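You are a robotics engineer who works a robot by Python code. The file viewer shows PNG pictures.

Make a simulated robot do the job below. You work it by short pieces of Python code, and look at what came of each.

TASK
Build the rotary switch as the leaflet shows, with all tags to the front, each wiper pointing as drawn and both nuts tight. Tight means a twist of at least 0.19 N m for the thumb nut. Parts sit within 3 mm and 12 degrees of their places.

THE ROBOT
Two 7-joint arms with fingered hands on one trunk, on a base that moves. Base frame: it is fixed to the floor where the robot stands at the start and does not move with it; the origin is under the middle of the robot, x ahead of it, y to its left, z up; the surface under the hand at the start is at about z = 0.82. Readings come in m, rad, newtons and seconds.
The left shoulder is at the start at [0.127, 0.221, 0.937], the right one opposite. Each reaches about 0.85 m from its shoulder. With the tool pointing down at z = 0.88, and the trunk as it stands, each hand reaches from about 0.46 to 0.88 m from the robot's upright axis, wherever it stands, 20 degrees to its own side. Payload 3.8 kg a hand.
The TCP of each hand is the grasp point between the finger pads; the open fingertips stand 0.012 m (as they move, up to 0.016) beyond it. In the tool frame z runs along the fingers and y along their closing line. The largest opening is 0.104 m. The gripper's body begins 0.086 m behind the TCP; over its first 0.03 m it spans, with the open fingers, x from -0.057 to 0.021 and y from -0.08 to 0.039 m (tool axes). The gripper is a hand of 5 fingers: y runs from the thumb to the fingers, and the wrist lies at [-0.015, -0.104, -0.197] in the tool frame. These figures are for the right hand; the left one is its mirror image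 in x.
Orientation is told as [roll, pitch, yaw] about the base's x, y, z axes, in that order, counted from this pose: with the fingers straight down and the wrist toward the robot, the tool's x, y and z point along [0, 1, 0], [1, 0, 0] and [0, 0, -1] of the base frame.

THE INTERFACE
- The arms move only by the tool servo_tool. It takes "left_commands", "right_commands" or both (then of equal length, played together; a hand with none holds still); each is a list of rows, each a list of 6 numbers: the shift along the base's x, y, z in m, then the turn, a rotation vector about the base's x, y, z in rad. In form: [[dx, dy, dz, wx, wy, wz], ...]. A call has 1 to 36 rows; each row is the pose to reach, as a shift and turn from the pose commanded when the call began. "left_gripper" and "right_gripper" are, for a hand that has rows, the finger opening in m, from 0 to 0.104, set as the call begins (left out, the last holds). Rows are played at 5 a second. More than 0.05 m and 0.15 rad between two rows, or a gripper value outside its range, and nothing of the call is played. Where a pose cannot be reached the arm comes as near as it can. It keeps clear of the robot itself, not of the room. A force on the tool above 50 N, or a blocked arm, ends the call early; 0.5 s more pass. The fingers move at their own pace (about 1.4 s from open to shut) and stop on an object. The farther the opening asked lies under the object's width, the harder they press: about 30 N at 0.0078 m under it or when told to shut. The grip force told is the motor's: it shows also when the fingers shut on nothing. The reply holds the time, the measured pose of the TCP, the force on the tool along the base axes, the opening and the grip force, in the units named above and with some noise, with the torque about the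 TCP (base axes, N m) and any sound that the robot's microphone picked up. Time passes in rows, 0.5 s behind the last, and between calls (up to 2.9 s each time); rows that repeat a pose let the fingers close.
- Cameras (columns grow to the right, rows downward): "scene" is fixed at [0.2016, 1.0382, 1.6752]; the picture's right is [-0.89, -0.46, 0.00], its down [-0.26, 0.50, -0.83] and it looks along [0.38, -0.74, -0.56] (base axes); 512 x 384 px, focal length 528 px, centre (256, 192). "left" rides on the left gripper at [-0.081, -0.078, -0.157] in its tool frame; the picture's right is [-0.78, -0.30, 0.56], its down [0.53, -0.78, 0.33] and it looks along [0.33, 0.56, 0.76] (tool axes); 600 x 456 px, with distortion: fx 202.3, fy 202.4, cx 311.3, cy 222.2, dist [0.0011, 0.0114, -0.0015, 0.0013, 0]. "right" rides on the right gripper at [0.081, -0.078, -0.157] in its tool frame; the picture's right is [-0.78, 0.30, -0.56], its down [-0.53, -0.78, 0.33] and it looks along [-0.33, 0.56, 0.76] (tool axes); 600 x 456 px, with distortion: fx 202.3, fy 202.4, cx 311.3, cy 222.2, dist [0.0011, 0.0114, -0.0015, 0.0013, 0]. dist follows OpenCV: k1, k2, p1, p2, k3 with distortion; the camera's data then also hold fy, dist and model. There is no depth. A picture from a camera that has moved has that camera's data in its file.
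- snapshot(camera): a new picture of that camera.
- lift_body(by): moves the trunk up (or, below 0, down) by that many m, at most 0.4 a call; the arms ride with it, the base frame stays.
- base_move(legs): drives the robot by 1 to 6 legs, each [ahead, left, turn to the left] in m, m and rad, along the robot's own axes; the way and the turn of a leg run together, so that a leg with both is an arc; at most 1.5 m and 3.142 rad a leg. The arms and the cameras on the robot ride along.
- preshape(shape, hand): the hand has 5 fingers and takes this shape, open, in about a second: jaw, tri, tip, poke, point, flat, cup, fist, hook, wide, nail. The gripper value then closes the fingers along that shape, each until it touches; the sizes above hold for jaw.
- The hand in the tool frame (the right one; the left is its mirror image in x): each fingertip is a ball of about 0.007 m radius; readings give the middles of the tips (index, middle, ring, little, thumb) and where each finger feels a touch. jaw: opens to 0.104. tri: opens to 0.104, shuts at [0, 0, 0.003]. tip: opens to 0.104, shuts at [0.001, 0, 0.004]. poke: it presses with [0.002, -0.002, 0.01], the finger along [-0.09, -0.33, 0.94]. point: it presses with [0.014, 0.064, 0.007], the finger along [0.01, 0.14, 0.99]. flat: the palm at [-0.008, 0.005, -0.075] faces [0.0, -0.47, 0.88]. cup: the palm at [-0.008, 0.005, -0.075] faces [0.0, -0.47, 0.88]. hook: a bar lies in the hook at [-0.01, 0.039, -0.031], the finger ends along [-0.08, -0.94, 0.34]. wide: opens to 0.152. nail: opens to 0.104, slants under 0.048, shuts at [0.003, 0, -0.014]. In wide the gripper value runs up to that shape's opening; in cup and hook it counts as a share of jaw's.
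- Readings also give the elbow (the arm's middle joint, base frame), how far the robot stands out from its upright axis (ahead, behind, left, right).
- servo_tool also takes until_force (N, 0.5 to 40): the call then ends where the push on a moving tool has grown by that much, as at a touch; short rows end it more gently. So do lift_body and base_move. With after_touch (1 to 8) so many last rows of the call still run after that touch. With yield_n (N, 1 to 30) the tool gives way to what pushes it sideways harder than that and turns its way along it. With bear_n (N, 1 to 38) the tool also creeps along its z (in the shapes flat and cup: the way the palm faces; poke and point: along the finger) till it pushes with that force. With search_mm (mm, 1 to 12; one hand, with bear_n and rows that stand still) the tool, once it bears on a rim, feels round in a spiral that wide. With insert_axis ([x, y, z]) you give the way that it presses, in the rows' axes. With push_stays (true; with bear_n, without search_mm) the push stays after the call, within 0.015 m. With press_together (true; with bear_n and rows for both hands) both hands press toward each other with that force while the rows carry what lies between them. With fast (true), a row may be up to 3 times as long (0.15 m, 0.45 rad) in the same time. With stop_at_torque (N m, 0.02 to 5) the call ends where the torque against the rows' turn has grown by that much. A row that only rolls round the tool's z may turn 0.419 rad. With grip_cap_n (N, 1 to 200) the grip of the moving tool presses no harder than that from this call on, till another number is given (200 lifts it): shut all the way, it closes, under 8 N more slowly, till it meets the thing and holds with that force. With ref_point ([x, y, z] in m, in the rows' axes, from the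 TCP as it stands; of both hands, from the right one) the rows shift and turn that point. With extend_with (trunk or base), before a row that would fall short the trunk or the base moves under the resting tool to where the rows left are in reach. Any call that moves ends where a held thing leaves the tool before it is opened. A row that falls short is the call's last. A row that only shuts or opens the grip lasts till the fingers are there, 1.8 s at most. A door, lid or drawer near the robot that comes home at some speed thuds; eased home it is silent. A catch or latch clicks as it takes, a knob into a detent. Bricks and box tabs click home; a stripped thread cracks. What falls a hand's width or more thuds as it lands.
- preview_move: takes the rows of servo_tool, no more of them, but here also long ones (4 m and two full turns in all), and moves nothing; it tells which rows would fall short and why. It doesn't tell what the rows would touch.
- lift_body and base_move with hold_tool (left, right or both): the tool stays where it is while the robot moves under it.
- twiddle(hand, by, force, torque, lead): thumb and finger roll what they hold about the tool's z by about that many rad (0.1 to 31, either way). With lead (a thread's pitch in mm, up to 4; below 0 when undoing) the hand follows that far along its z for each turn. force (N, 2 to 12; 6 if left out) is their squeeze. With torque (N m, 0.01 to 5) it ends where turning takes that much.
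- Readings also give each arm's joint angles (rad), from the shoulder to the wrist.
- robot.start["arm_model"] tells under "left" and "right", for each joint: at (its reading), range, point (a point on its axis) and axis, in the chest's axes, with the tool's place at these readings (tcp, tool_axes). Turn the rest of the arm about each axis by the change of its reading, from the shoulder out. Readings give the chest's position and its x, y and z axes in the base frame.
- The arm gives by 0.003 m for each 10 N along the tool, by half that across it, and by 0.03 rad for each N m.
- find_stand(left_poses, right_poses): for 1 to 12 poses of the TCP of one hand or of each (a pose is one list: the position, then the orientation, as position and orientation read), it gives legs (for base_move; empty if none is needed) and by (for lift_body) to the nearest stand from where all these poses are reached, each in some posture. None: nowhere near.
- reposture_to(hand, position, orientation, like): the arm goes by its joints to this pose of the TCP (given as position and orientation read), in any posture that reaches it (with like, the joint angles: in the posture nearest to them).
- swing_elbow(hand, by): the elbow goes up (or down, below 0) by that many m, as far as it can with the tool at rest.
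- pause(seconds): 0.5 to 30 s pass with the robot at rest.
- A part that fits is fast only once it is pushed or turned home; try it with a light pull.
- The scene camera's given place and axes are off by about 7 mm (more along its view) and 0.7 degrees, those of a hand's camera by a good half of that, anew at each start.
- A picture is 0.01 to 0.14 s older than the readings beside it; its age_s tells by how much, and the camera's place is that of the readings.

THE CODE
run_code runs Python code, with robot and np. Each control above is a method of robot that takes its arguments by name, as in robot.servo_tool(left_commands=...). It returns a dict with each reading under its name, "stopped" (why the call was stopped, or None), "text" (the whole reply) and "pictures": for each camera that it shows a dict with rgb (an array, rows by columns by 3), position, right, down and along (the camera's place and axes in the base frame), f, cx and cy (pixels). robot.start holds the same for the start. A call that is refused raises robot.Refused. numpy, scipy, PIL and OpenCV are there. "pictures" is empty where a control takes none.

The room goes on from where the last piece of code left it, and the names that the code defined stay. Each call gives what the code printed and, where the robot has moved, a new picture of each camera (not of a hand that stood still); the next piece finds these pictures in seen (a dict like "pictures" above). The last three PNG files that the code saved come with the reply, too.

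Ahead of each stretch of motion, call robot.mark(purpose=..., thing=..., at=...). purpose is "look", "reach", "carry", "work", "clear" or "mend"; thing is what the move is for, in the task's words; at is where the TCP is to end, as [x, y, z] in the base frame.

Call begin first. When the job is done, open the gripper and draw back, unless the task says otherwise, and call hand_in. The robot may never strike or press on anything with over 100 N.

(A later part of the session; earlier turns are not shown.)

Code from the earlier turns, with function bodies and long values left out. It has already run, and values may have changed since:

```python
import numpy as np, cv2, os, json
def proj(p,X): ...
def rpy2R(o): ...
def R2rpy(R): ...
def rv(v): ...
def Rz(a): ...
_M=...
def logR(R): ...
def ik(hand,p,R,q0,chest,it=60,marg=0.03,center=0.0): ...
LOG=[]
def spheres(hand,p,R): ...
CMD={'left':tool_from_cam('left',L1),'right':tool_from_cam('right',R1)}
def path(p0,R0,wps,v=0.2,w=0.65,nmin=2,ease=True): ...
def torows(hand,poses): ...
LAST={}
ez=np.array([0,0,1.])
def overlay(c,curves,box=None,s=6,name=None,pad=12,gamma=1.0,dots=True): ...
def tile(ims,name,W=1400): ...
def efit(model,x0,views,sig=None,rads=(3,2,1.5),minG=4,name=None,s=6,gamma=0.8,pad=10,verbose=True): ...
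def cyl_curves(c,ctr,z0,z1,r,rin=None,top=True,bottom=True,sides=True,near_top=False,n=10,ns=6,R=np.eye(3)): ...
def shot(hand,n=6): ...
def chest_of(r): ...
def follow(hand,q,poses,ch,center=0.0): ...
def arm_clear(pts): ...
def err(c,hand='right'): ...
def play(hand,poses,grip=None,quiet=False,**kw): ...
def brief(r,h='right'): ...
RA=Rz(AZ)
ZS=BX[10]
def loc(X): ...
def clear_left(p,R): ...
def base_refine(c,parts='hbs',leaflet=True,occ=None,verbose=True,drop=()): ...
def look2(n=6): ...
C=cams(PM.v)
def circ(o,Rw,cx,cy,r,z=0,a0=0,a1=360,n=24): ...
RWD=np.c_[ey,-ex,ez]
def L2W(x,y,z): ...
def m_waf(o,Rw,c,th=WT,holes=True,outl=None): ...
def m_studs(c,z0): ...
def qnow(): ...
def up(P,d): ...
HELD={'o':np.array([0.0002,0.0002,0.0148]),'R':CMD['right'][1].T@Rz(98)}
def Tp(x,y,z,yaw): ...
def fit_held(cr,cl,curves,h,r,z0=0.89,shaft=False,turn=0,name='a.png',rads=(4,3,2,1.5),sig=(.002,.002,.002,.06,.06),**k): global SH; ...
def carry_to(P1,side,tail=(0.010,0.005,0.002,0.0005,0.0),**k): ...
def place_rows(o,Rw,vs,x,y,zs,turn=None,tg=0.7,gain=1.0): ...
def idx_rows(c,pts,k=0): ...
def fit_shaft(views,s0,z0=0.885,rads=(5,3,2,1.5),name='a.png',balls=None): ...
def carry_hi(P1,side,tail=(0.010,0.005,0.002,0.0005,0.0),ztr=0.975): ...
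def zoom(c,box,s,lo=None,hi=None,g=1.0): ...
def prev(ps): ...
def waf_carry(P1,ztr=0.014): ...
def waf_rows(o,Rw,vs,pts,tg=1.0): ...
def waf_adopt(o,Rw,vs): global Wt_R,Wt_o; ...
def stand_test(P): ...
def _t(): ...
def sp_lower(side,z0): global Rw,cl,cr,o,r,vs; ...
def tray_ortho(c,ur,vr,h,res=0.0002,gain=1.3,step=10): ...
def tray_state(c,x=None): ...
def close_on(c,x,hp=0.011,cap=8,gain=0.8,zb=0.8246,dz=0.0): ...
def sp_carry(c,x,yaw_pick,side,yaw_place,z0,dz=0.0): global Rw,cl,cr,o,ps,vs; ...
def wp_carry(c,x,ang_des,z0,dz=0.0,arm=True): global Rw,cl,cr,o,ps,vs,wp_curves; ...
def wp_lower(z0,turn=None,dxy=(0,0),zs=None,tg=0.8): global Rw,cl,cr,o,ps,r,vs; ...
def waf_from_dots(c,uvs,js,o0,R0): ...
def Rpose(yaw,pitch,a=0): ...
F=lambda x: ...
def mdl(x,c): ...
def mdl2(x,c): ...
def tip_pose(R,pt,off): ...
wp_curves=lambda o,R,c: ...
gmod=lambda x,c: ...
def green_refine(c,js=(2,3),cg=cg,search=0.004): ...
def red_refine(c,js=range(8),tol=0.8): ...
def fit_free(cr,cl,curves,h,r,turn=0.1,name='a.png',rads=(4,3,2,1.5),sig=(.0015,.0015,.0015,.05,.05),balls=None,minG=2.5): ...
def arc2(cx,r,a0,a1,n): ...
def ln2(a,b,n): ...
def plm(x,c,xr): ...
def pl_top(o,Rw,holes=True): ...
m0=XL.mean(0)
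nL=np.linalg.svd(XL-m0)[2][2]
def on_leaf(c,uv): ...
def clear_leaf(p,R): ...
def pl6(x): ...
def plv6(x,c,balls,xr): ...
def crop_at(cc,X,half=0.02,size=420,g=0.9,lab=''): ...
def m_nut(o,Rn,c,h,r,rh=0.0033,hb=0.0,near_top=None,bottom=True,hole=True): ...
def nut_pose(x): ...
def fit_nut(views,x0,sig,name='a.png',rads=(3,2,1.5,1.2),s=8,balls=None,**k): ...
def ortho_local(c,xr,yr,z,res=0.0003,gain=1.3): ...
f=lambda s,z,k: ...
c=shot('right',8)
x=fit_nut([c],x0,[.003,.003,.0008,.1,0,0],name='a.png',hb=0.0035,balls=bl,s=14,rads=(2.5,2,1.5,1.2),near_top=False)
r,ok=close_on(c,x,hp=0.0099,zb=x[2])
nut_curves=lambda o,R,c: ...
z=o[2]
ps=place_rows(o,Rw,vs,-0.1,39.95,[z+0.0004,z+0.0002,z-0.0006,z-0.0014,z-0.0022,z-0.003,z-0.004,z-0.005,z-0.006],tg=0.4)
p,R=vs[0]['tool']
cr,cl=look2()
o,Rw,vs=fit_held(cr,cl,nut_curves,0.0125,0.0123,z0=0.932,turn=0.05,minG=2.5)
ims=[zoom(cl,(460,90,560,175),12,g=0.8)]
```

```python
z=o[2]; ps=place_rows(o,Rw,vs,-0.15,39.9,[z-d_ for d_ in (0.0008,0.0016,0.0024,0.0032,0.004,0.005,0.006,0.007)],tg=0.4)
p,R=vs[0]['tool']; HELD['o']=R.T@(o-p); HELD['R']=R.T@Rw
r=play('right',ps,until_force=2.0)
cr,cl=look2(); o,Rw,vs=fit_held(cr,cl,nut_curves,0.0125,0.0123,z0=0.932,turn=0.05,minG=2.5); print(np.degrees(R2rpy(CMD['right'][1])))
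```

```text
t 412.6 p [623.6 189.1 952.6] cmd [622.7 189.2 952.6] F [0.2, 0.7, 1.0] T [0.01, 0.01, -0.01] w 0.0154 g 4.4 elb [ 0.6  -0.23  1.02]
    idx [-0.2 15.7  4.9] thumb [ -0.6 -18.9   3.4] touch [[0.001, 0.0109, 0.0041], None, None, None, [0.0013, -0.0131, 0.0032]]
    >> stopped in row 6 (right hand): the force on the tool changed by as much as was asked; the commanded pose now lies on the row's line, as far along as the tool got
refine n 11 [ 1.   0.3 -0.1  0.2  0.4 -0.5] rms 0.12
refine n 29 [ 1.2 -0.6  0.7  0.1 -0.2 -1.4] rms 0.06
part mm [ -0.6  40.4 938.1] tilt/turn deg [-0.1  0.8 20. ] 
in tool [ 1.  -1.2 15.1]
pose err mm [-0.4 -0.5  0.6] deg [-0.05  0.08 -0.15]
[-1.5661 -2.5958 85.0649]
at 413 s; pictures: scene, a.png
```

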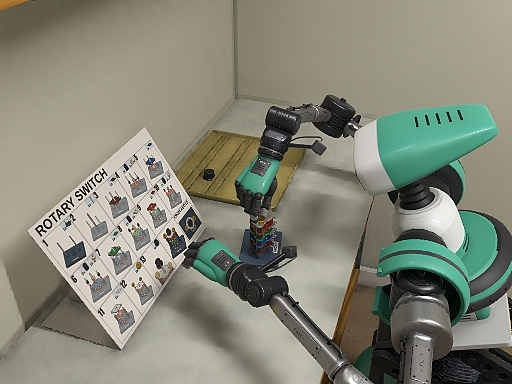

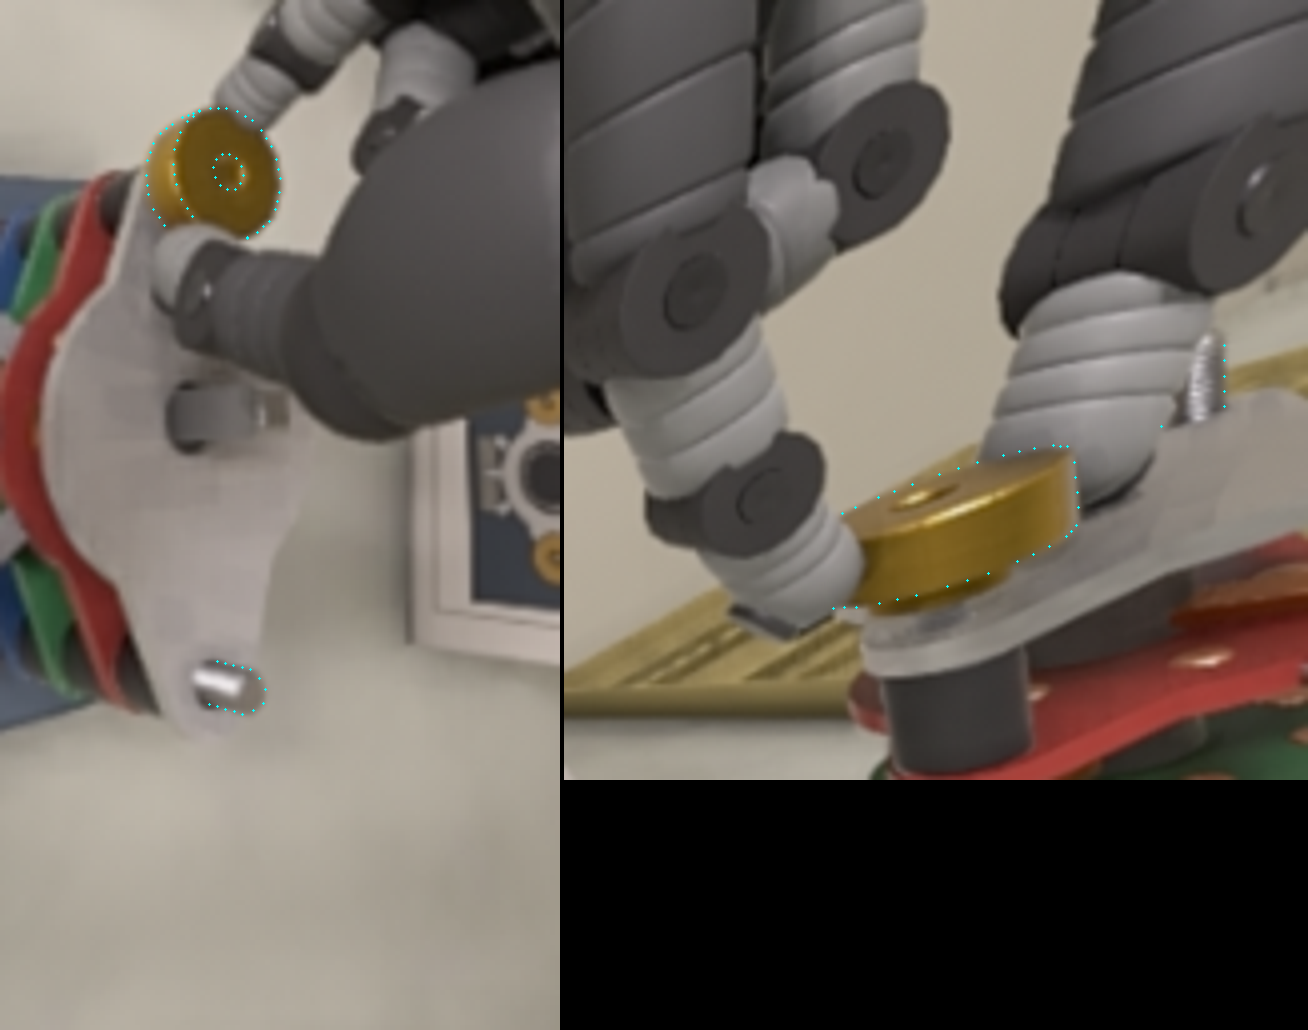

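```python
def nut_pose_at(side,yaw,zt,bias=(0.0001,-0.0004)):
    R=Rpose(yaw,0); p=L2W(0,40*side,0)-R@np.array([0.0006,-0.0006,0])-np.r_[bias,0]; p[2]=zt; return p,R
P=CMD['right']; Q=nut_pose_at(1,25,P[0][2]-0.0008)
ps=path(*P,[Q],v=0.05,w=0.55)
robot.mark(purpose='work',thing='thumb nut',at=Q[0].round(4).tolist())
r=play('right',ps,stop_at_torque=0.12)
cr,cl=look2(); o,Rw,vs=fit_held(cr,cl,nut_curves,0.0125,0.0123,z0=0.932,turn=0.05,minG=2.5)
```

```text
t 415.4 p [623.8 187.8 950.4] cmd [623.1 188.2 951.8] F [0.4, 1.2, 2.4] T [0.02, -0.01, 0.02] w 0.0166 g 8.2 elb [ 0.57 -0.2   1.1 ]
    idx [-0.4 15.   4.1] thumb [ -1.  -19.3   2.5] touch [[-0.0002, 0.0102, 0.0048], None, None, None, [0.0011, -0.0141, 0.0034]]
refine n 17 [-0.  -0.9  0.4 -2.5 -0.7  0.3] rms 0.11
refine n 29 [ 1.4 -0.4  0.5  0.   0.1 -1.2] rms 0.07
part mm [ -0.2  40.9 937.7] tilt/turn deg [ -0.3   1.5 -38.2] 
in tool [ 1.  -1.1 14.3]
pose err mm [0.2 0.3 0.2] deg [-0.25 -0.2   0.3 ]
at 415 s; pictures: scene, right, a.png
```

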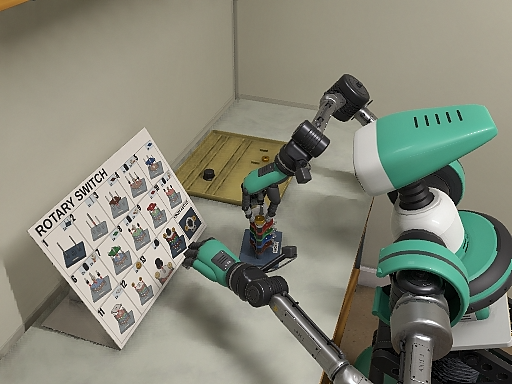

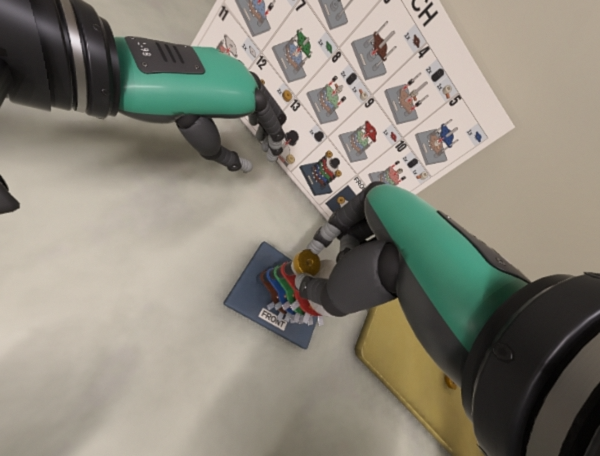

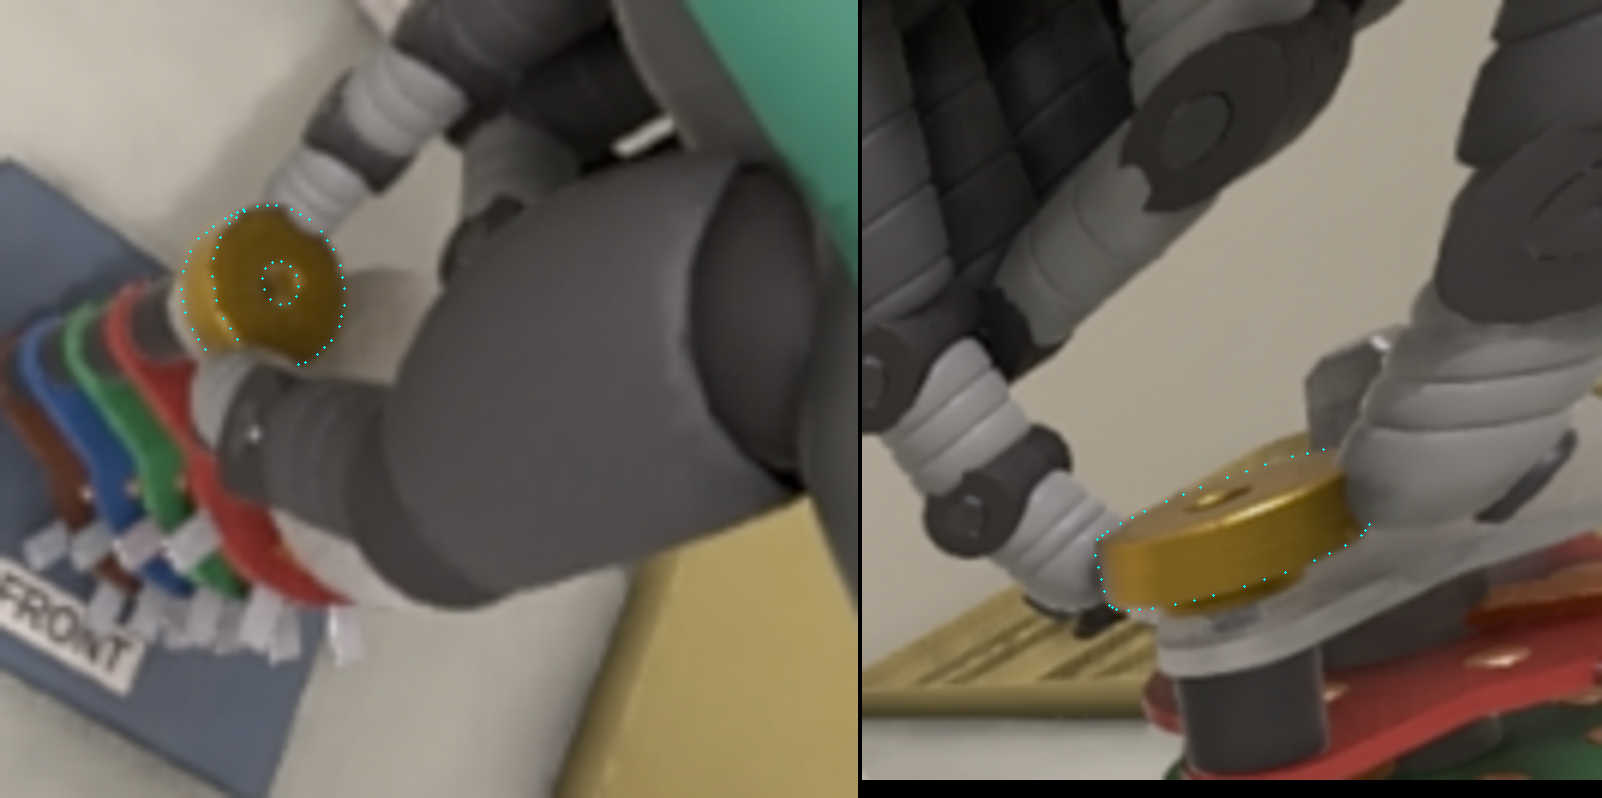

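```python
def twid(**k):
    r=robot.twiddle(hand='right',**k); LOG.append({k_:v for k_,v in r.items() if k_!='pictures'}); LAST['r']=r; LAST['p']=np.array(r['right_position']); LAST['R']=rpy2R(r['right_orientation']); brief(r); 
    print({k_:v for k_,v in r.items() if k_ not in LOG[-3] and k_!='pictures'}); return r
z_before=o[2]
r=twid(by=12.6,force=6,torque=0.1,lead=1.5)
cr,cl=look2(); o,Rw,vs=fit_held(cr,cl,nut_curves,0.0125,0.0123,z0=0.932,turn=0.3,minG=2.5,sig=(.001,.001,.003,.03,.03)); print('sunk',(z_before-o[2])*1000)
```

```text
t 453.3 p [624.  188.2 947.5] cmd [623.1 188.2 951.8] F [0.2, -0.4, 0.3] T [-0.01, 0.03, 0.03] w 0.0205 g 0.1 elb [ 0.57 -0.19  1.1 ]
    idx [ 7.  18.6  4.4] thumb [ -7.7 -20.2   4. ] touch None
    >> fingers rolled: 12.654
strokes: 19
{'fingers rolled': 12.654, 'strokes': 19}
refine n 17 [ 1.  -0.5 -0.3 -0.3  0.7 -0.6] rms 0.1
refine n 29 [ 1.2 -0.6  0.8  0.2 -0.2 -1.3] rms 0.07
part mm [ -0.2  39.7 934.7] tilt/turn deg [ -1.1  -0.3 -28.6] 
in tool [ 0.8 -1.2 13.5]
pose err mm [ 0.6 -0.6 -3.6] deg [-0.1   0.06 -0.16]
sunk 2.97283855956465
at 453 s; pictures: scene, right, a.png
```

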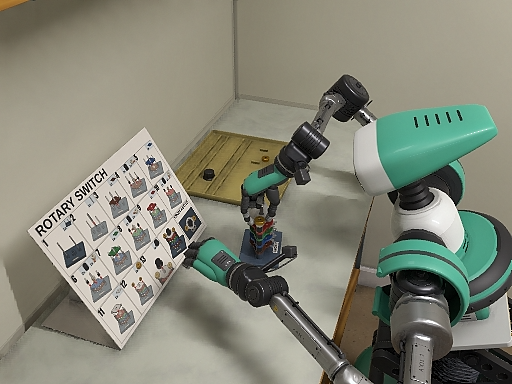

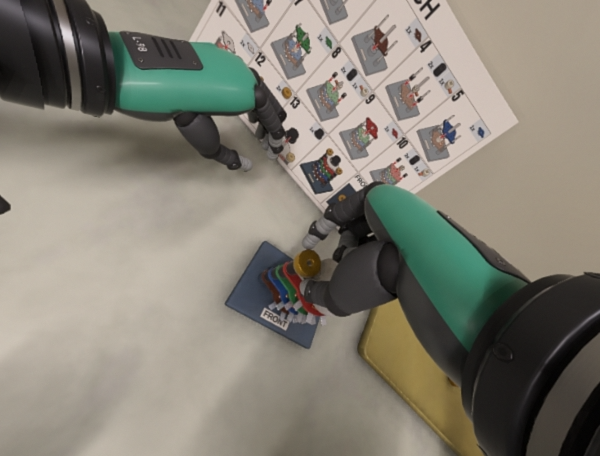

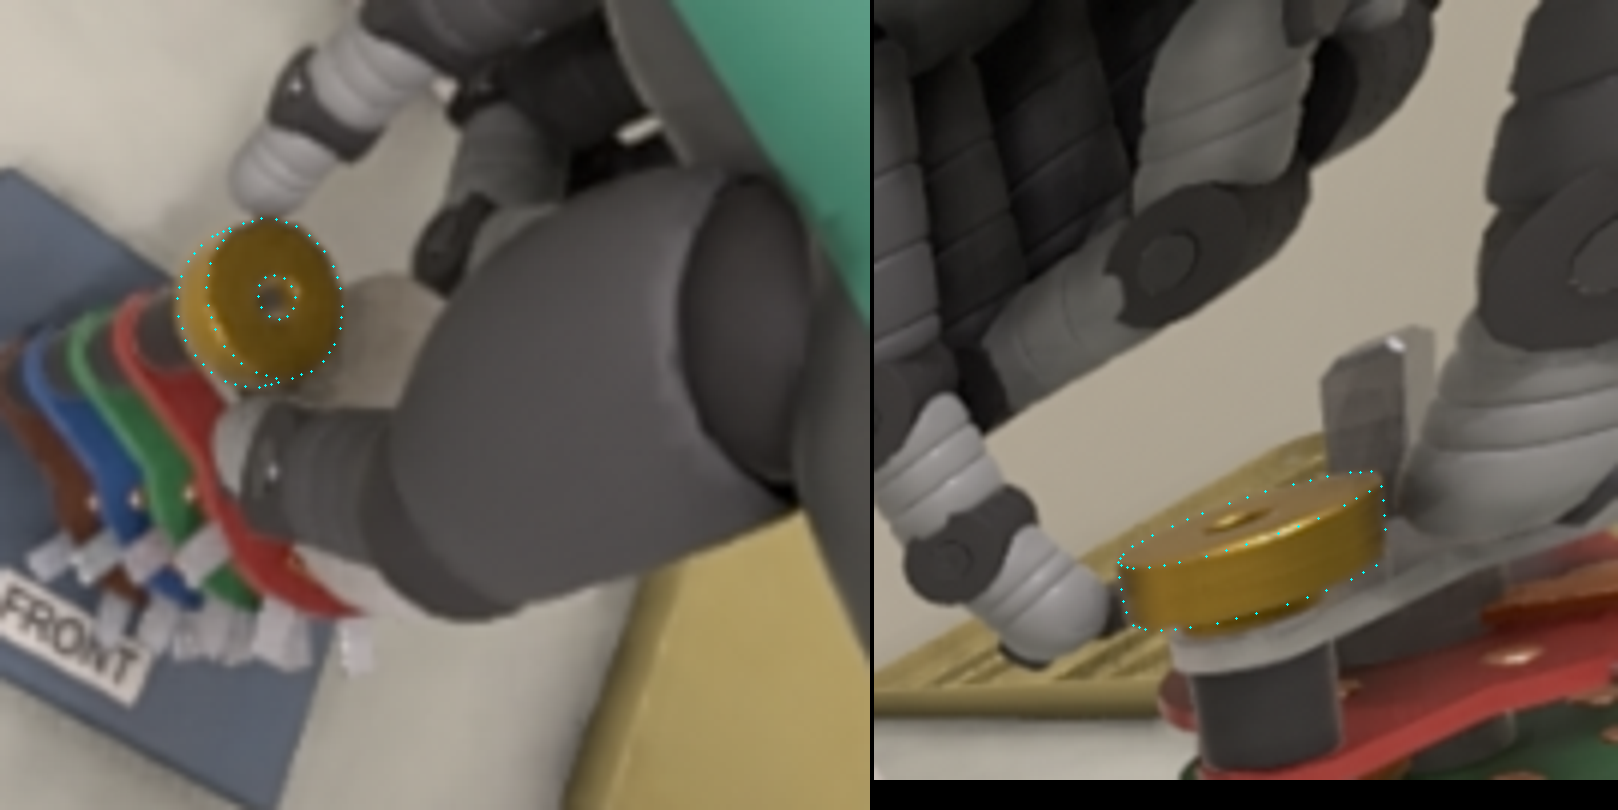

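```python
CMD['right']=up(CMD['right'],-12.654/2/np.pi*0.0015)
p,R=vs[0]['tool']; HELD['o']=R.T@(o-p); z_before=o[2]
r=twid(by=20,force=6,torque=0.07,lead=1.3)
CMD['right']=up(CMD['right'],-r['fingers rolled']/2/np.pi*0.0013)
cr,cl=look2(); o,Rw,vs=fit_held(cr,cl,nut_curves,0.0125,0.0123,z0=0.932,turn=0.3,minG=2.5,sig=(.001,.001,.003,.03,.03)); print('sunk',(z_before-o[2])*1000)
zoom(cl,(460,90,570,185),10,g=0.8).save('b.png')
```

```text
t 474.4 p [623.3 186.6 946.5] cmd [623.1 188.2 948.8] F [-0.64, -0.96, 0.2] T [-0.01, 0.0, -0.01] w 0.0255 g 0.0 elb [ 0.57 -0.19  1.1 ]
    idx [ 0.5 19.9  4.1] thumb [ -0.8 -24.2   2.4] touch None
    >> fingers rolled: 6.597
strokes: 9
stopped: the twist at the wrist rose to the torque asked for
{'left_mean force': [-0.04, -0.1, 0.12], 'right_mean force': [-0.64, -0.96, 0.2], 'fingers rolled': 6.597, 'strokes': 9}
refine n 17 [ 1.  -1.2 -1.  -0.1  1.7 -1.1] rms 0.11
refine n 29 [ 1.3 -0.5  0.7  0.1 -0.2 -1.3] rms 0.07
part mm [  0.3  40.2 933.1] tilt/turn deg [ -0.9  -0.3 -33.7] 
in tool [ 0.5 -0.6 14.2]
pose err mm [ 0.3  0.  -0.1] deg [-0.15  0.07 -0.32]
sunk 1.6051126371771085
at 474 s; pictures: scene, a.png, b.png
```

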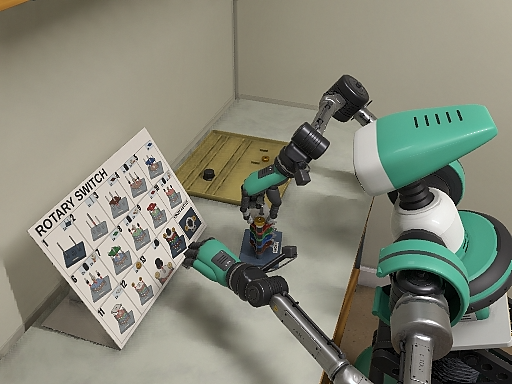

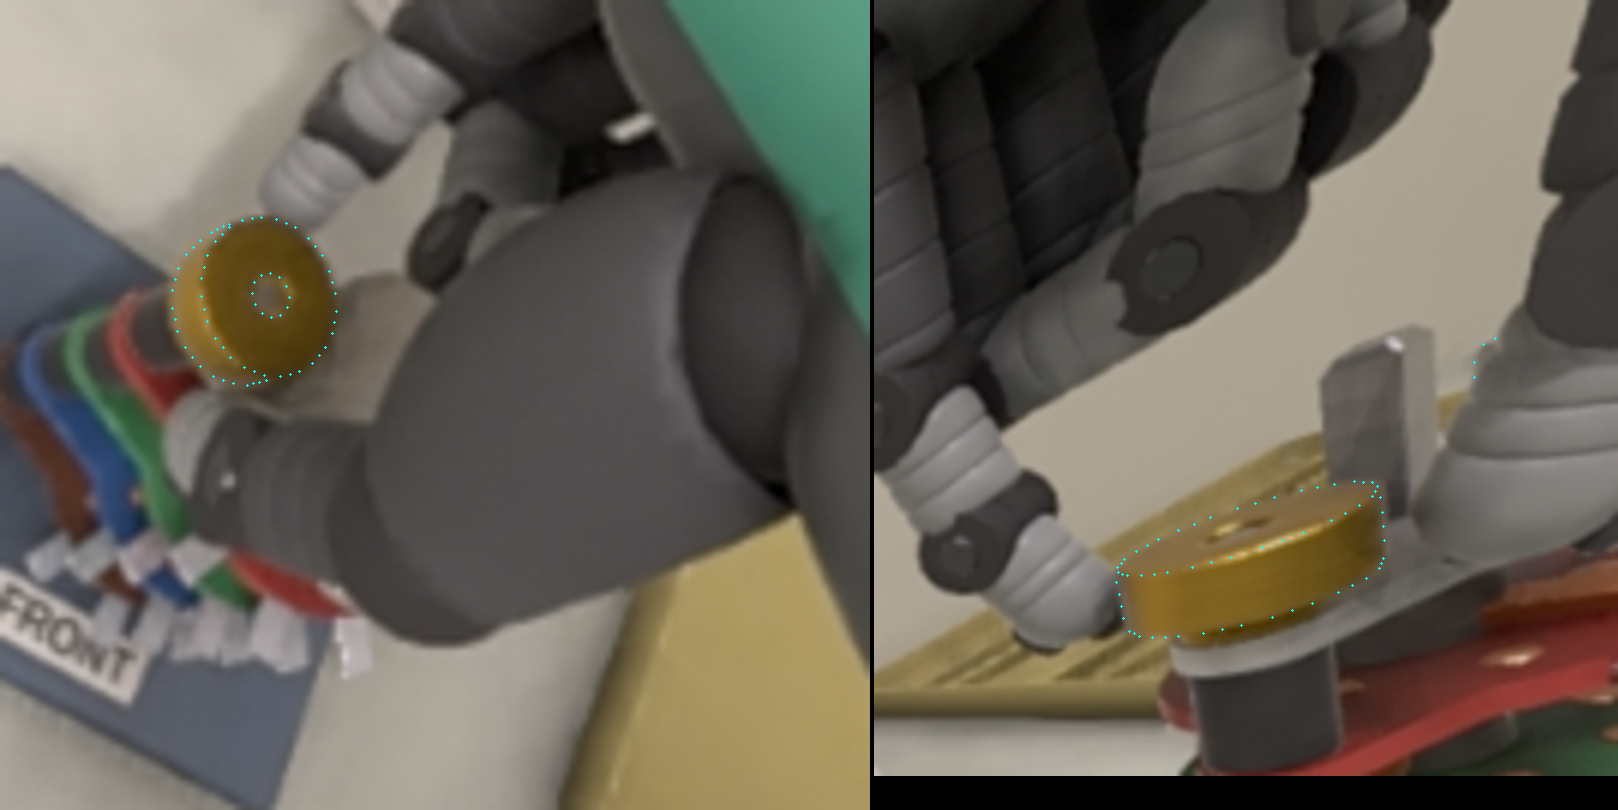

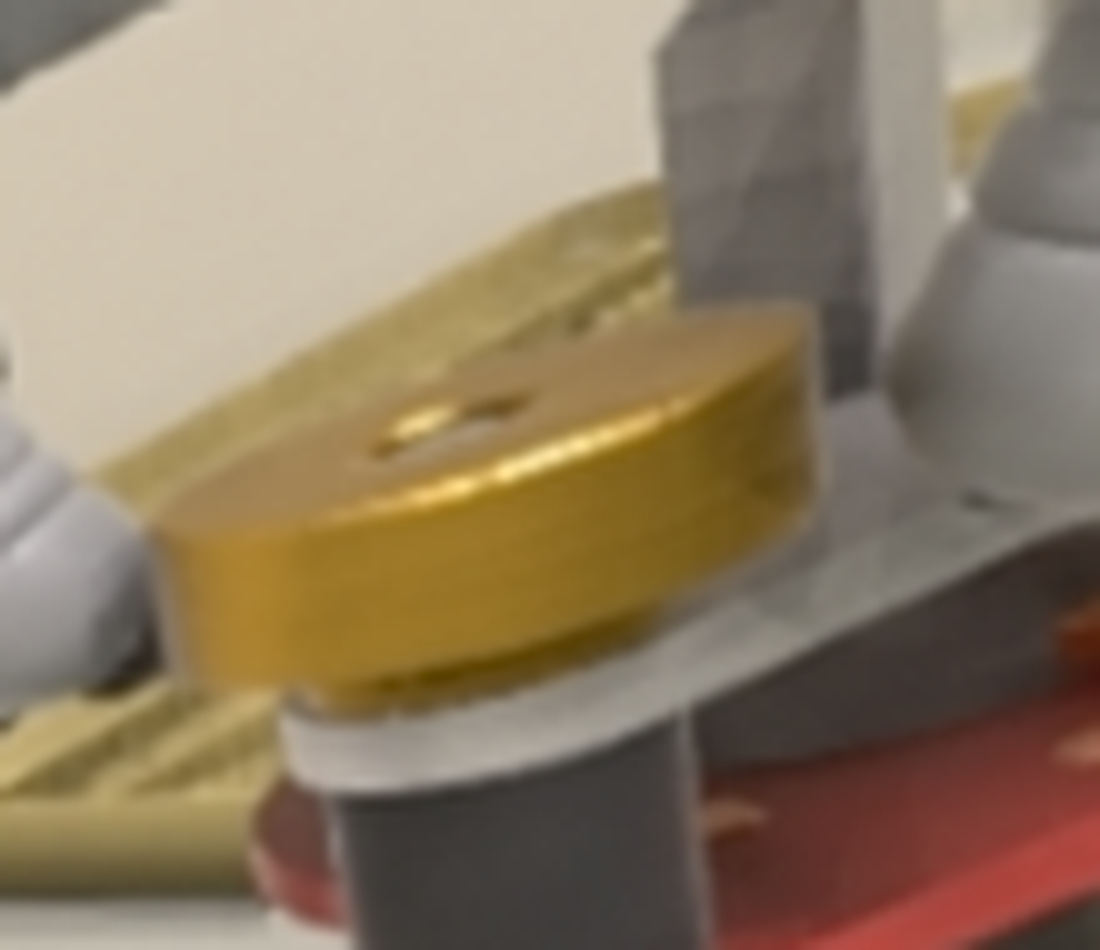

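```python
def layer_z(cl,z0,ims=None,ymin=25):
    og0=L2W(0,0,z0); keep=[]
    for q in m_waf(og0,RWD,cl,holes=False):
        uv=proj(cl,q); l_=(q-og0)@RA*1000; m=(uv[:,0]<592)&(l_[:,1]>ymin)&(q[:,2]<og0[2]-0.002)
        if m.sum()>=2: keep.append(q[m]-og0)
    x=efit(lambda x,c:[q+L2W(x[0]*1000,x[1]*1000,x[2]) for q in keep],[0,0,z0],[cl],[.0002,.0002,.002],rads=(3,2,1.5),verbose=False)
    return x,[q+L2W(x[0]*1000,x[1]*1000,x[2]) for q in keep]
cv=[]
for z0 in (0.8525,0.8722,0.8922,0.9118,0.9318):
    x,q=layer_z(cl,z0); print((x*1000).round(1)); cv+=q
overlay(cl,cv+nut_curves(o,Rw,cl)+cyl_curves(cl,o,0,0.0035,0.007,top=False),s=7,gamma=0.8,name='a.png')
```

```text
[ -0.1  -0.  852.5]
[  0.1   0.  872.2]
[ -0.1  -0.  892.4]
[ -0.2  -0.1 911.6]
[ -0.1  -0.  931.9]
at 474 s; pictures: a.png
```

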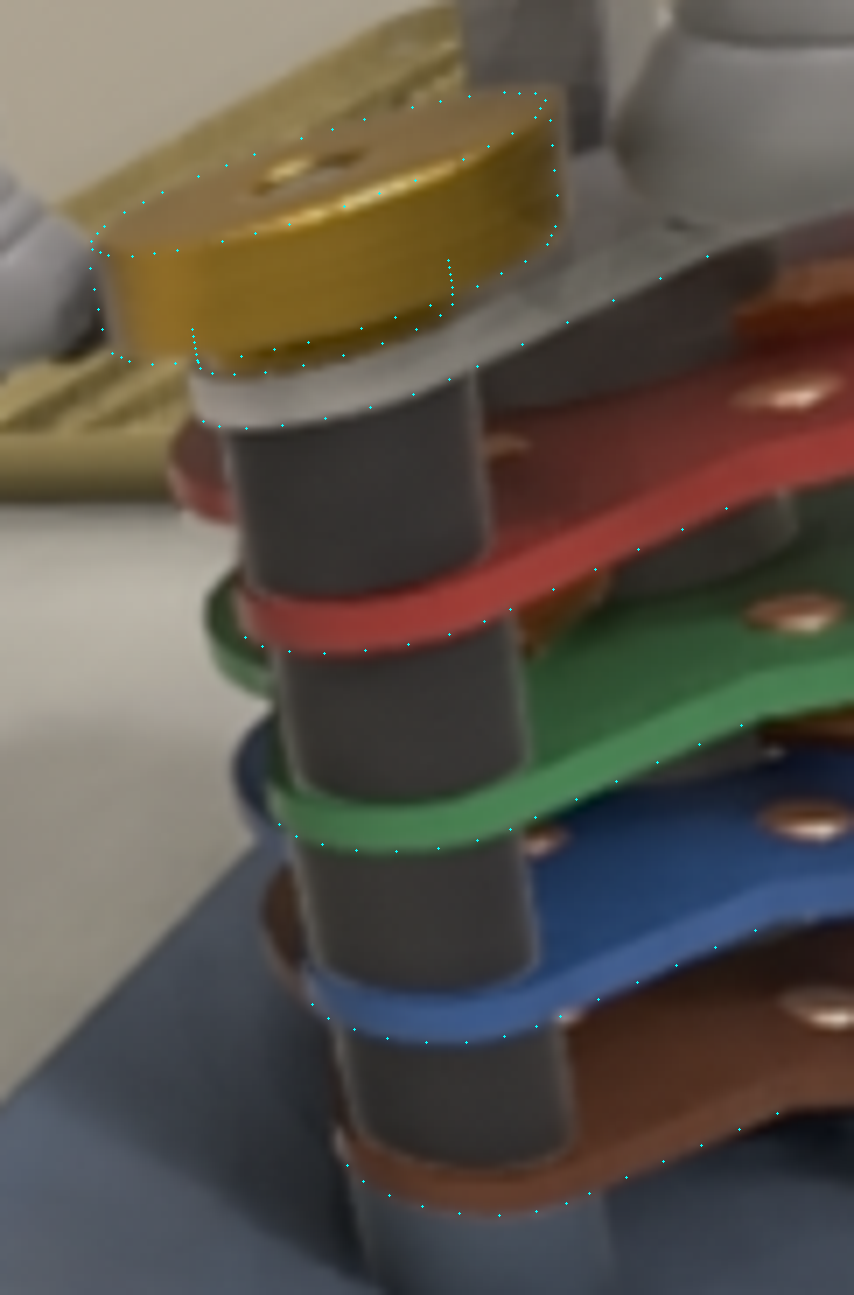

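```python
C['Lobs']=cl; LOBS=CMD['left']
robot.mark(purpose='reach',thing='switch base',at=L2W(32,52,0.845).round(4).tolist())
r=robot.preshape(shape='poke',hand='left'); LOG.append({k:v for k,v in r.items() if k!='pictures'}); LAST['r']=r
print(r['left_fingertips'],r['left_width'],r['left_joint angles'],r['left_elbow'])
cr=base_refine(shot('right',4)); cl=shot('left',4)
tile([zoom(cr,(100,10,340,220),4),zoom(cl,(100,150,400,400),3)],'a.png',W=1900)
```

```text
[[-0.0017, 0.003, 0.0046], [0.0091, -0.0036, -0.0418], [0.0253, -0.0071, -0.0522], [0.0385, -0.0073, -0.0562], [-0.0121, 0.002, -0.0372]] 0.0002 [1.963, 1.703, -1.354, 2.335, 1.321, -0.361, 0.597] [0.194, 0.5219, 0.9328]
refine n 17 [ 0.9 -1.3 -1.  -0.1  1.6 -1.1] rms 0.11
at 476 s; pictures: scene, left, a.png
```

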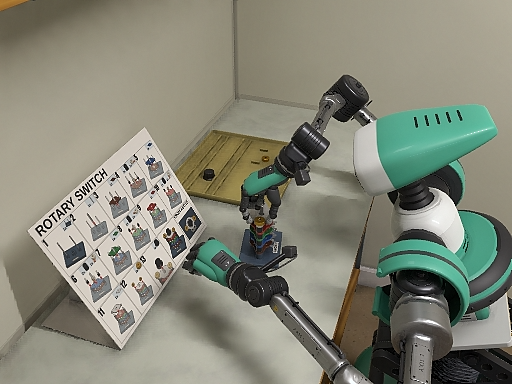

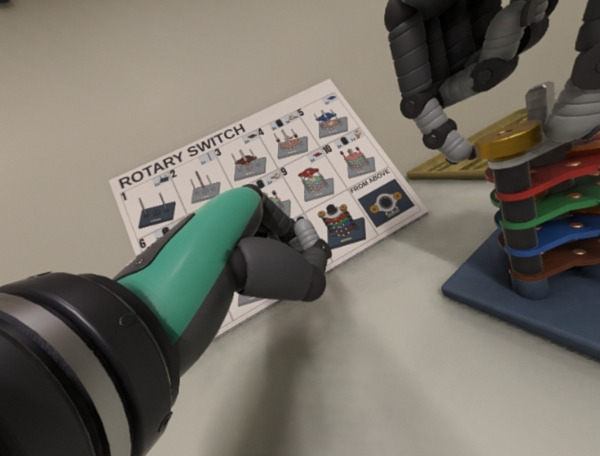

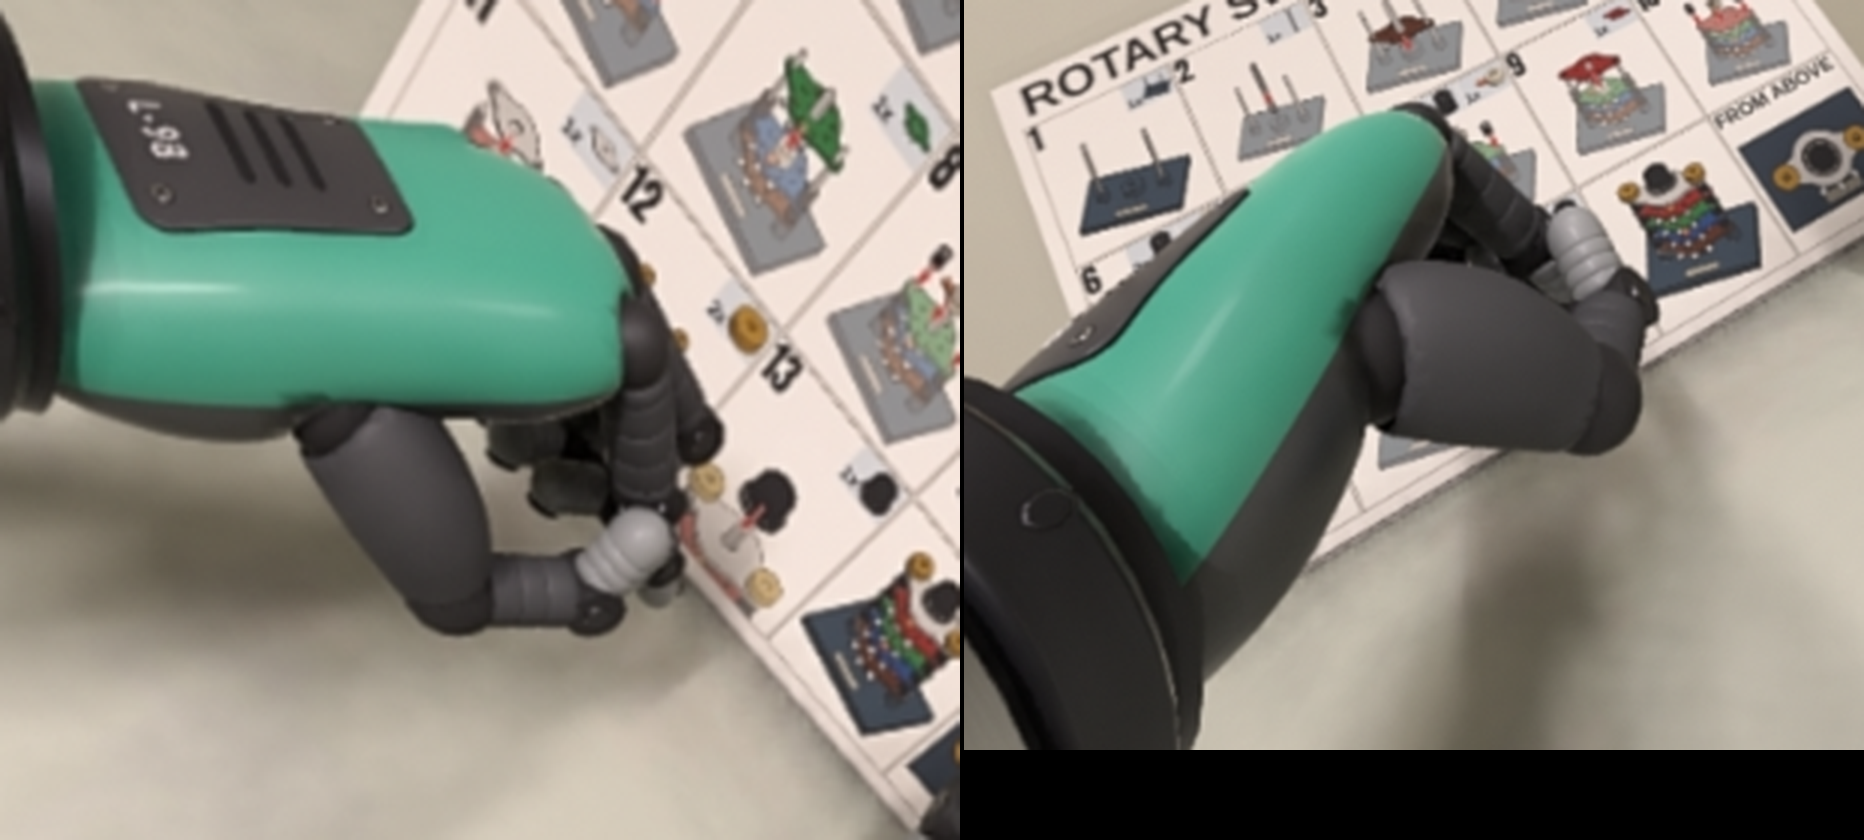

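```python
HP=np.array([[-2,3,4.6,7],[-3,12,-15,9],[-4,22,-35,10],[-5,25,-75,16],[18,25,-75,16],[40,22,-78,16],[10,24,-26,11],[27,22,-32,11],[42,18,-40,11],[-12,2,-37,9],[-11,-20,-36,10],[-10,-43,-52,12],[-5,-35,-80,18],[17,0,-100,38],[17,-40,-120,42],[15,-80,-165,45],[15,-104,-197,50],[15,-137,-240,55],[-81,-78,-157,30]])/1000.
STK=np.array([np.r_[L2W(0,y,z),rr] for y,rr in ((40,.009),(-40,.009),(0,.029),(25,.014),(-25,.014)) for z in np.arange(0.84,0.925,0.01)]+[np.r_[L2W(0,y,0.939),.0135] for y in (40,-40)]+[np.r_[L2W(-32,y,z),.006] for y in (-16,0,16) for z in np.arange(0.85,0.915,0.01)])
def lsph(P): return P[0]+HP[:,:3]@P[1].T
def lclear(P,rights=()):
    S=lsph(P); a=(np.linalg.norm(S[:,None]-STK[None,:,:3],axis=2)-HP[:,3:4]-STK[None,:,3]).min(); b=(S[1:,2]-HP[1:,3]-0.8345).min(); d=1
    for k in rights:
        X,rr=spheres('right',*k); d=min(d,(np.linalg.norm(X[:,None]-S[None],axis=2)-rr[:,None]-HP[None,:,3]).min())
    return round(a,3),round(b,3),round(d,3)
RL=LOBS[1]; PRESS=np.array([-0.0017,0.003,0.0046])
PH=(L2W(37,54,0.8345+0.007)-RL@PRESS,RL)
rights=[nut_pose_at(s,y,0.9465) for s in (1,-1) for y in (-15,5,25,50,70,90)]+[(L2W(0,0,0.96),Rpose(y,0)) for y in (0,30,60,90)]
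print(PH[0],lclear(PH,rights))
psl=path(*CMD['left'],[(0.5*(CMD['left'][0]+PH[0])+[0,0,0.012],RL),up(PH,0.012)],v=0.12)+[up(PH,0.008),up(PH,0.007)]
print([lclear(k,[CMD['right']]) for k in psl])
print(robot.preview_move(left_commands=torows('left',psl+[up(PH,-0.004)]))['text'][:200])
ql=np.array(LAST['r']['left_joint angles']); o_=follow('left',ql,psl,chest_of(LOG[-1])); print(o_[-1][0].round(2),o_[-1][2].round(3),min(arm_clear(k[2]) for k in o_))
```

```text
[0.6476 0.2176 0.8427] (np.float64(0.013), np.float64(0.01), np.float64(-0.009))
[(np.float64(0.107), np.float64(0.061), np.float64(0.075)), (np.float64(0.091), np.float64(0.057), np.float64(0.062)), (np.float64(0.072), np.float64(0.051), np.float64(0.044)), (np.float64(0.052), np.float64(0.043), np.float64(0.032)), (np.float64(0.032), np.float64(0.033), np.float64(0.029)), (np.float64(0.018), np.float64(0.026), np.float64(0.029)), (np.float64(0.013), np.float64(0.022), np.float64(0.03)), (np.float64(0.013), np.float64(0.018), np.float64(0.031)), (np.float64(0.013), np.float64(0.017), np.float64(0.031))]
left hand would fall short: row 4, 5, 6, 7, 8, 9, 10 (row 4: joint 4 at its end (1 is at the shoulder); short by 0.007 m and 0.0 rad; the last pose is in reach with the trunk moved by 0.05 m; with ext
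[ 2.06  1.57 -1.6   2.51  0.61 -0.46  1.26] [[0.266 0.17  0.927]
 [0.254 0.238 0.927]
 [0.238 0.324 0.927]
 [0.231 0.53  0.928]
 [0.327 0.479 0.93 ]
 [0.488 0.325 0.932]
 [0.538 0.305 0.919]] 0.06448735376485315
at 476 s; pictures: scene
```

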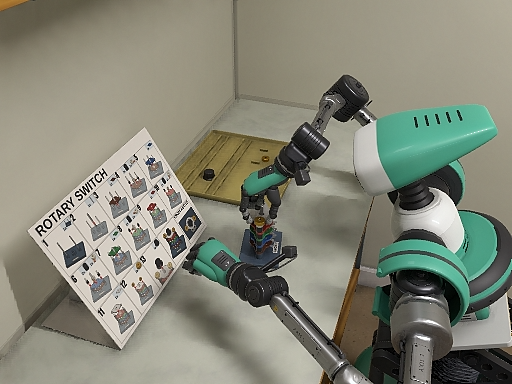

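```python
chs=chest_of(LOG[-1]); rgL=_M['left'][5]
rights=[nut_pose_at(1,y,0.9465) for y in (-15,5,25,50)]+[nut_pose_at(-1,y,0.9465) for y in (-15,25,60,90)]+[(L2W(0,0,0.96),Rpose(y,0)) for y in (0,30,60)]
def hand_occl(P,X):
    cam=P[0]+P[1]@np.array([-0.081,-0.078,-0.157]); S=lsph(P)[:13]; d=X-cam; L_=np.linalg.norm(d); d/=L_; t=np.clip((S-cam)@d,0,L_); return (np.linalg.norm(S-cam-t[:,None]*d,axis=1)-HP[:13,3]).min()
def in_view(P,X):
    v=P[1].T@(X-P[0])-np.array([-0.081,-0.078,-0.157]); z=v@[0.33,0.56,0.76]; return 311+202*(v@[-0.78,-0.30,0.56])/z,222+202*(v@[0.53,-0.78,0.33])/z
res=[]
for cx,cy in ((37,54),(-36,54)):
  for daz in (-45,-35,-25,-15,0):
    for dele in (-12,-6,0,6):
        for roll in (-30,-15,0,15,30):
            z_=RL[:,2]; hz=np.cross(ez,z_); hz/=np.linalg.norm(hz)
            Rn=Rz(daz)@rv(hz*np.radians(dele))@rv(z_*np.radians(roll))@RL; P=(L2W(cx,cy,0.8415)-Rn@PRESS,Rn)
            a,b,d=lclear(P,rights); S=lsph(P); tb=(S[13:,2]-HP[13:,3]).min()-0.821
            if a<0.011 or b<0.004 or d<0.015 or tb<0.025: continue
            q,e,pts=ik('left',*P,ql,chs,it=60,marg=0.0); mg=np.minimum(q-rgL[:,0],rgL[:,1]-q).min()
            if e>0.001 or mg<0.05: continue
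            Xs=[L2W(0,-40,0.95),L2W(0,0,0.96)]; oc=min(hand_occl(P,X_) for X_ in Xs); uv=[in_view(P,X_) for X_ in Xs]
            res.append((cx,daz,dele,roll,a,b,d,round(tb,3),round(mg,2),round(arm_clear(pts),3),round(oc,3),np.round(uv).tolist(),loc(S[-1]).round().tolist(),P))
print(len(res))
for r_ in sorted(res,key=lambda r_:-min(r_[4],r_[5]+0.005,r_[6]*0.6))[:25]: print(*[ (float(v) if isinstance(v,np.floating) else v) for v in r_[:-1]])
```

```text
3
37 -35 -6 -30 0.023 0.009 0.017 0.031 0.12 0.059 0.078 [[410.0, 122.0], [389.0, 111.0]] [-84.0, 161.0, 955.0]
37 -25 -6 -15 0.023 0.008 0.017 0.028 0.08 0.048 0.075 [[386.0, 115.0], [360.0, 105.0]] [-103.0, 158.0, 933.0]
37 -45 -6 -30 0.023 0.009 0.016 0.031 0.26 0.055 0.077 [[395.0, 123.0], [381.0, 112.0]] [-63.0, 180.0, 955.0]
at 476 s; pictures: none, as the robot has not moved
```

```python
PH=[r_ for r_ in res if r_[1]==-45][0][-1]; Rn=PH[1]; print(PH[0],Rn.round(2),'finger dir',(Rn@np.array([0.09,-0.33,0.94])).round(2))
print([float(lclear(PH,[k])[2]) for k in rights])
w=logR(Rn@RL.T); pm=0.5*(CMD['left'][0]+PH[0])
psl=path(*CMD['left'],[(pm+[0,0.01,0.012],rv(w*0.6)@RL),up(PH,0.014)],v=0.1,w=0.5)+[up(PH,0.009),up(PH,0.007)]
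print([tuple(map(float,lclear(k,[CMD['right']]))) for k in psl])
print(robot.preview_move(left_commands=torows('left',psl+[up(PH,-0.004)]))['text'][:200])
o_=follow('left',ql,psl,chs); print(o_[-1][0].round(2),o_[-1][2][3:].round(3),min(arm_clear(k[2]) for k in o_))
print('leaflet',min((np.abs((lsph(k)-m0)@nL)-HP[:,3]).min() for k in psl), 'table',min((lsph(k)[:,2]-HP[:,3]).min() for k in psl)-0.821)
```

```text
[0.6496 0.2193 0.8422] [[ 0.51  0.84  0.19]
 [ 0.66 -0.24 -0.72]
 [-0.56  0.49 -0.67]] finger dir [-0.06 -0.53 -0.84]
[0.066, 0.051, 0.033, 0.016, 0.116, 0.099, 0.073, 0.069, 0.096, 0.069, 0.049]
[(0.113, 0.062, 0.08), (0.108, 0.061, 0.076), (0.1, 0.058, 0.068), (0.089, 0.055, 0.06), (0.074, 0.05, 0.05), (0.058, 0.043, 0.041), (0.041, 0.034, 0.035), (0.029, 0.026, 0.029), (0.024, 0.023, 0.026), (0.023, 0.018, 0.029), (0.023, 0.016, 0.03)]
every row is in reach
left fingertips at the last pose, as now bent (base frame): [[0.653, 0.214, 0.84], [0.643, 0.256, 0.861], [0.647, 0.275, 0.858], [0.652, 0.286, 0.853], [0.637, 0.238, 0.872]]
[ 1.94  1.56 -1.51  2.26  2.48 -0.39 -0.35] [[0.233 0.531 0.927]
 [0.339 0.505 0.925]
 [0.533 0.396 0.923]
 [0.569 0.356 0.909]] 0.05847589899238326
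leaflet 0.0960498122468958 table 0.020666855111049376
at 476 s; pictures: scene
```

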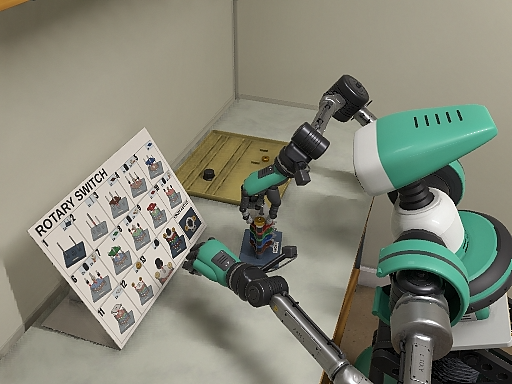

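```python
robot.mark(purpose='reach',thing='switch base',at=PH[0].round(4).tolist())
r=play('left',psl)
cr=base_refine(shot('right',6)); cl=base_refine(shot('left',6)); err(cl,'left')
tipL=cl['tool'][0]+cl['tool'][1]@np.array(r['left_fingertips'][0]); print(loc(tipL))
tile([overlay(cr,[circ(tipL,np.eye(3),0,0,0.007,0,n=12)],box=(150,120,350,340),s=4,gamma=0.8),overlay(cl,m_studs(cl,0.935)+[circ(tipL,np.eye(3),0,0,0.007,0,n=12)],box=(250,60,520,340),s=4,gamma=0.8)],'a.png',W=1900)
```

```text
t 478.6 p [652.6 218.9 850.9] cmd [649.6 219.3 849.2] F [0.4, -0.3, 0.5] T [0.02, -0.02, 0.02] w 0.0002 g 0.1 elb [0.23 0.53 0.93]
    idx [-1.3  0.3  2.9] thumb [ -5.7  -2.7 -41. ] touch None
refine n 17 [ 0.9 -1.2 -1.  -0.2  1.5 -1. ] rms 0.11
refine n 15 [ 0.6  0.5  0.4 -0.  -0.1  0.2] rms 0.11
pose err mm [1.6 1.3 1.4] deg [-0.01 -0.05  0.03]
[ 37.5  57.5 849.5]
at 479 s; pictures: scene, left, a.png
```

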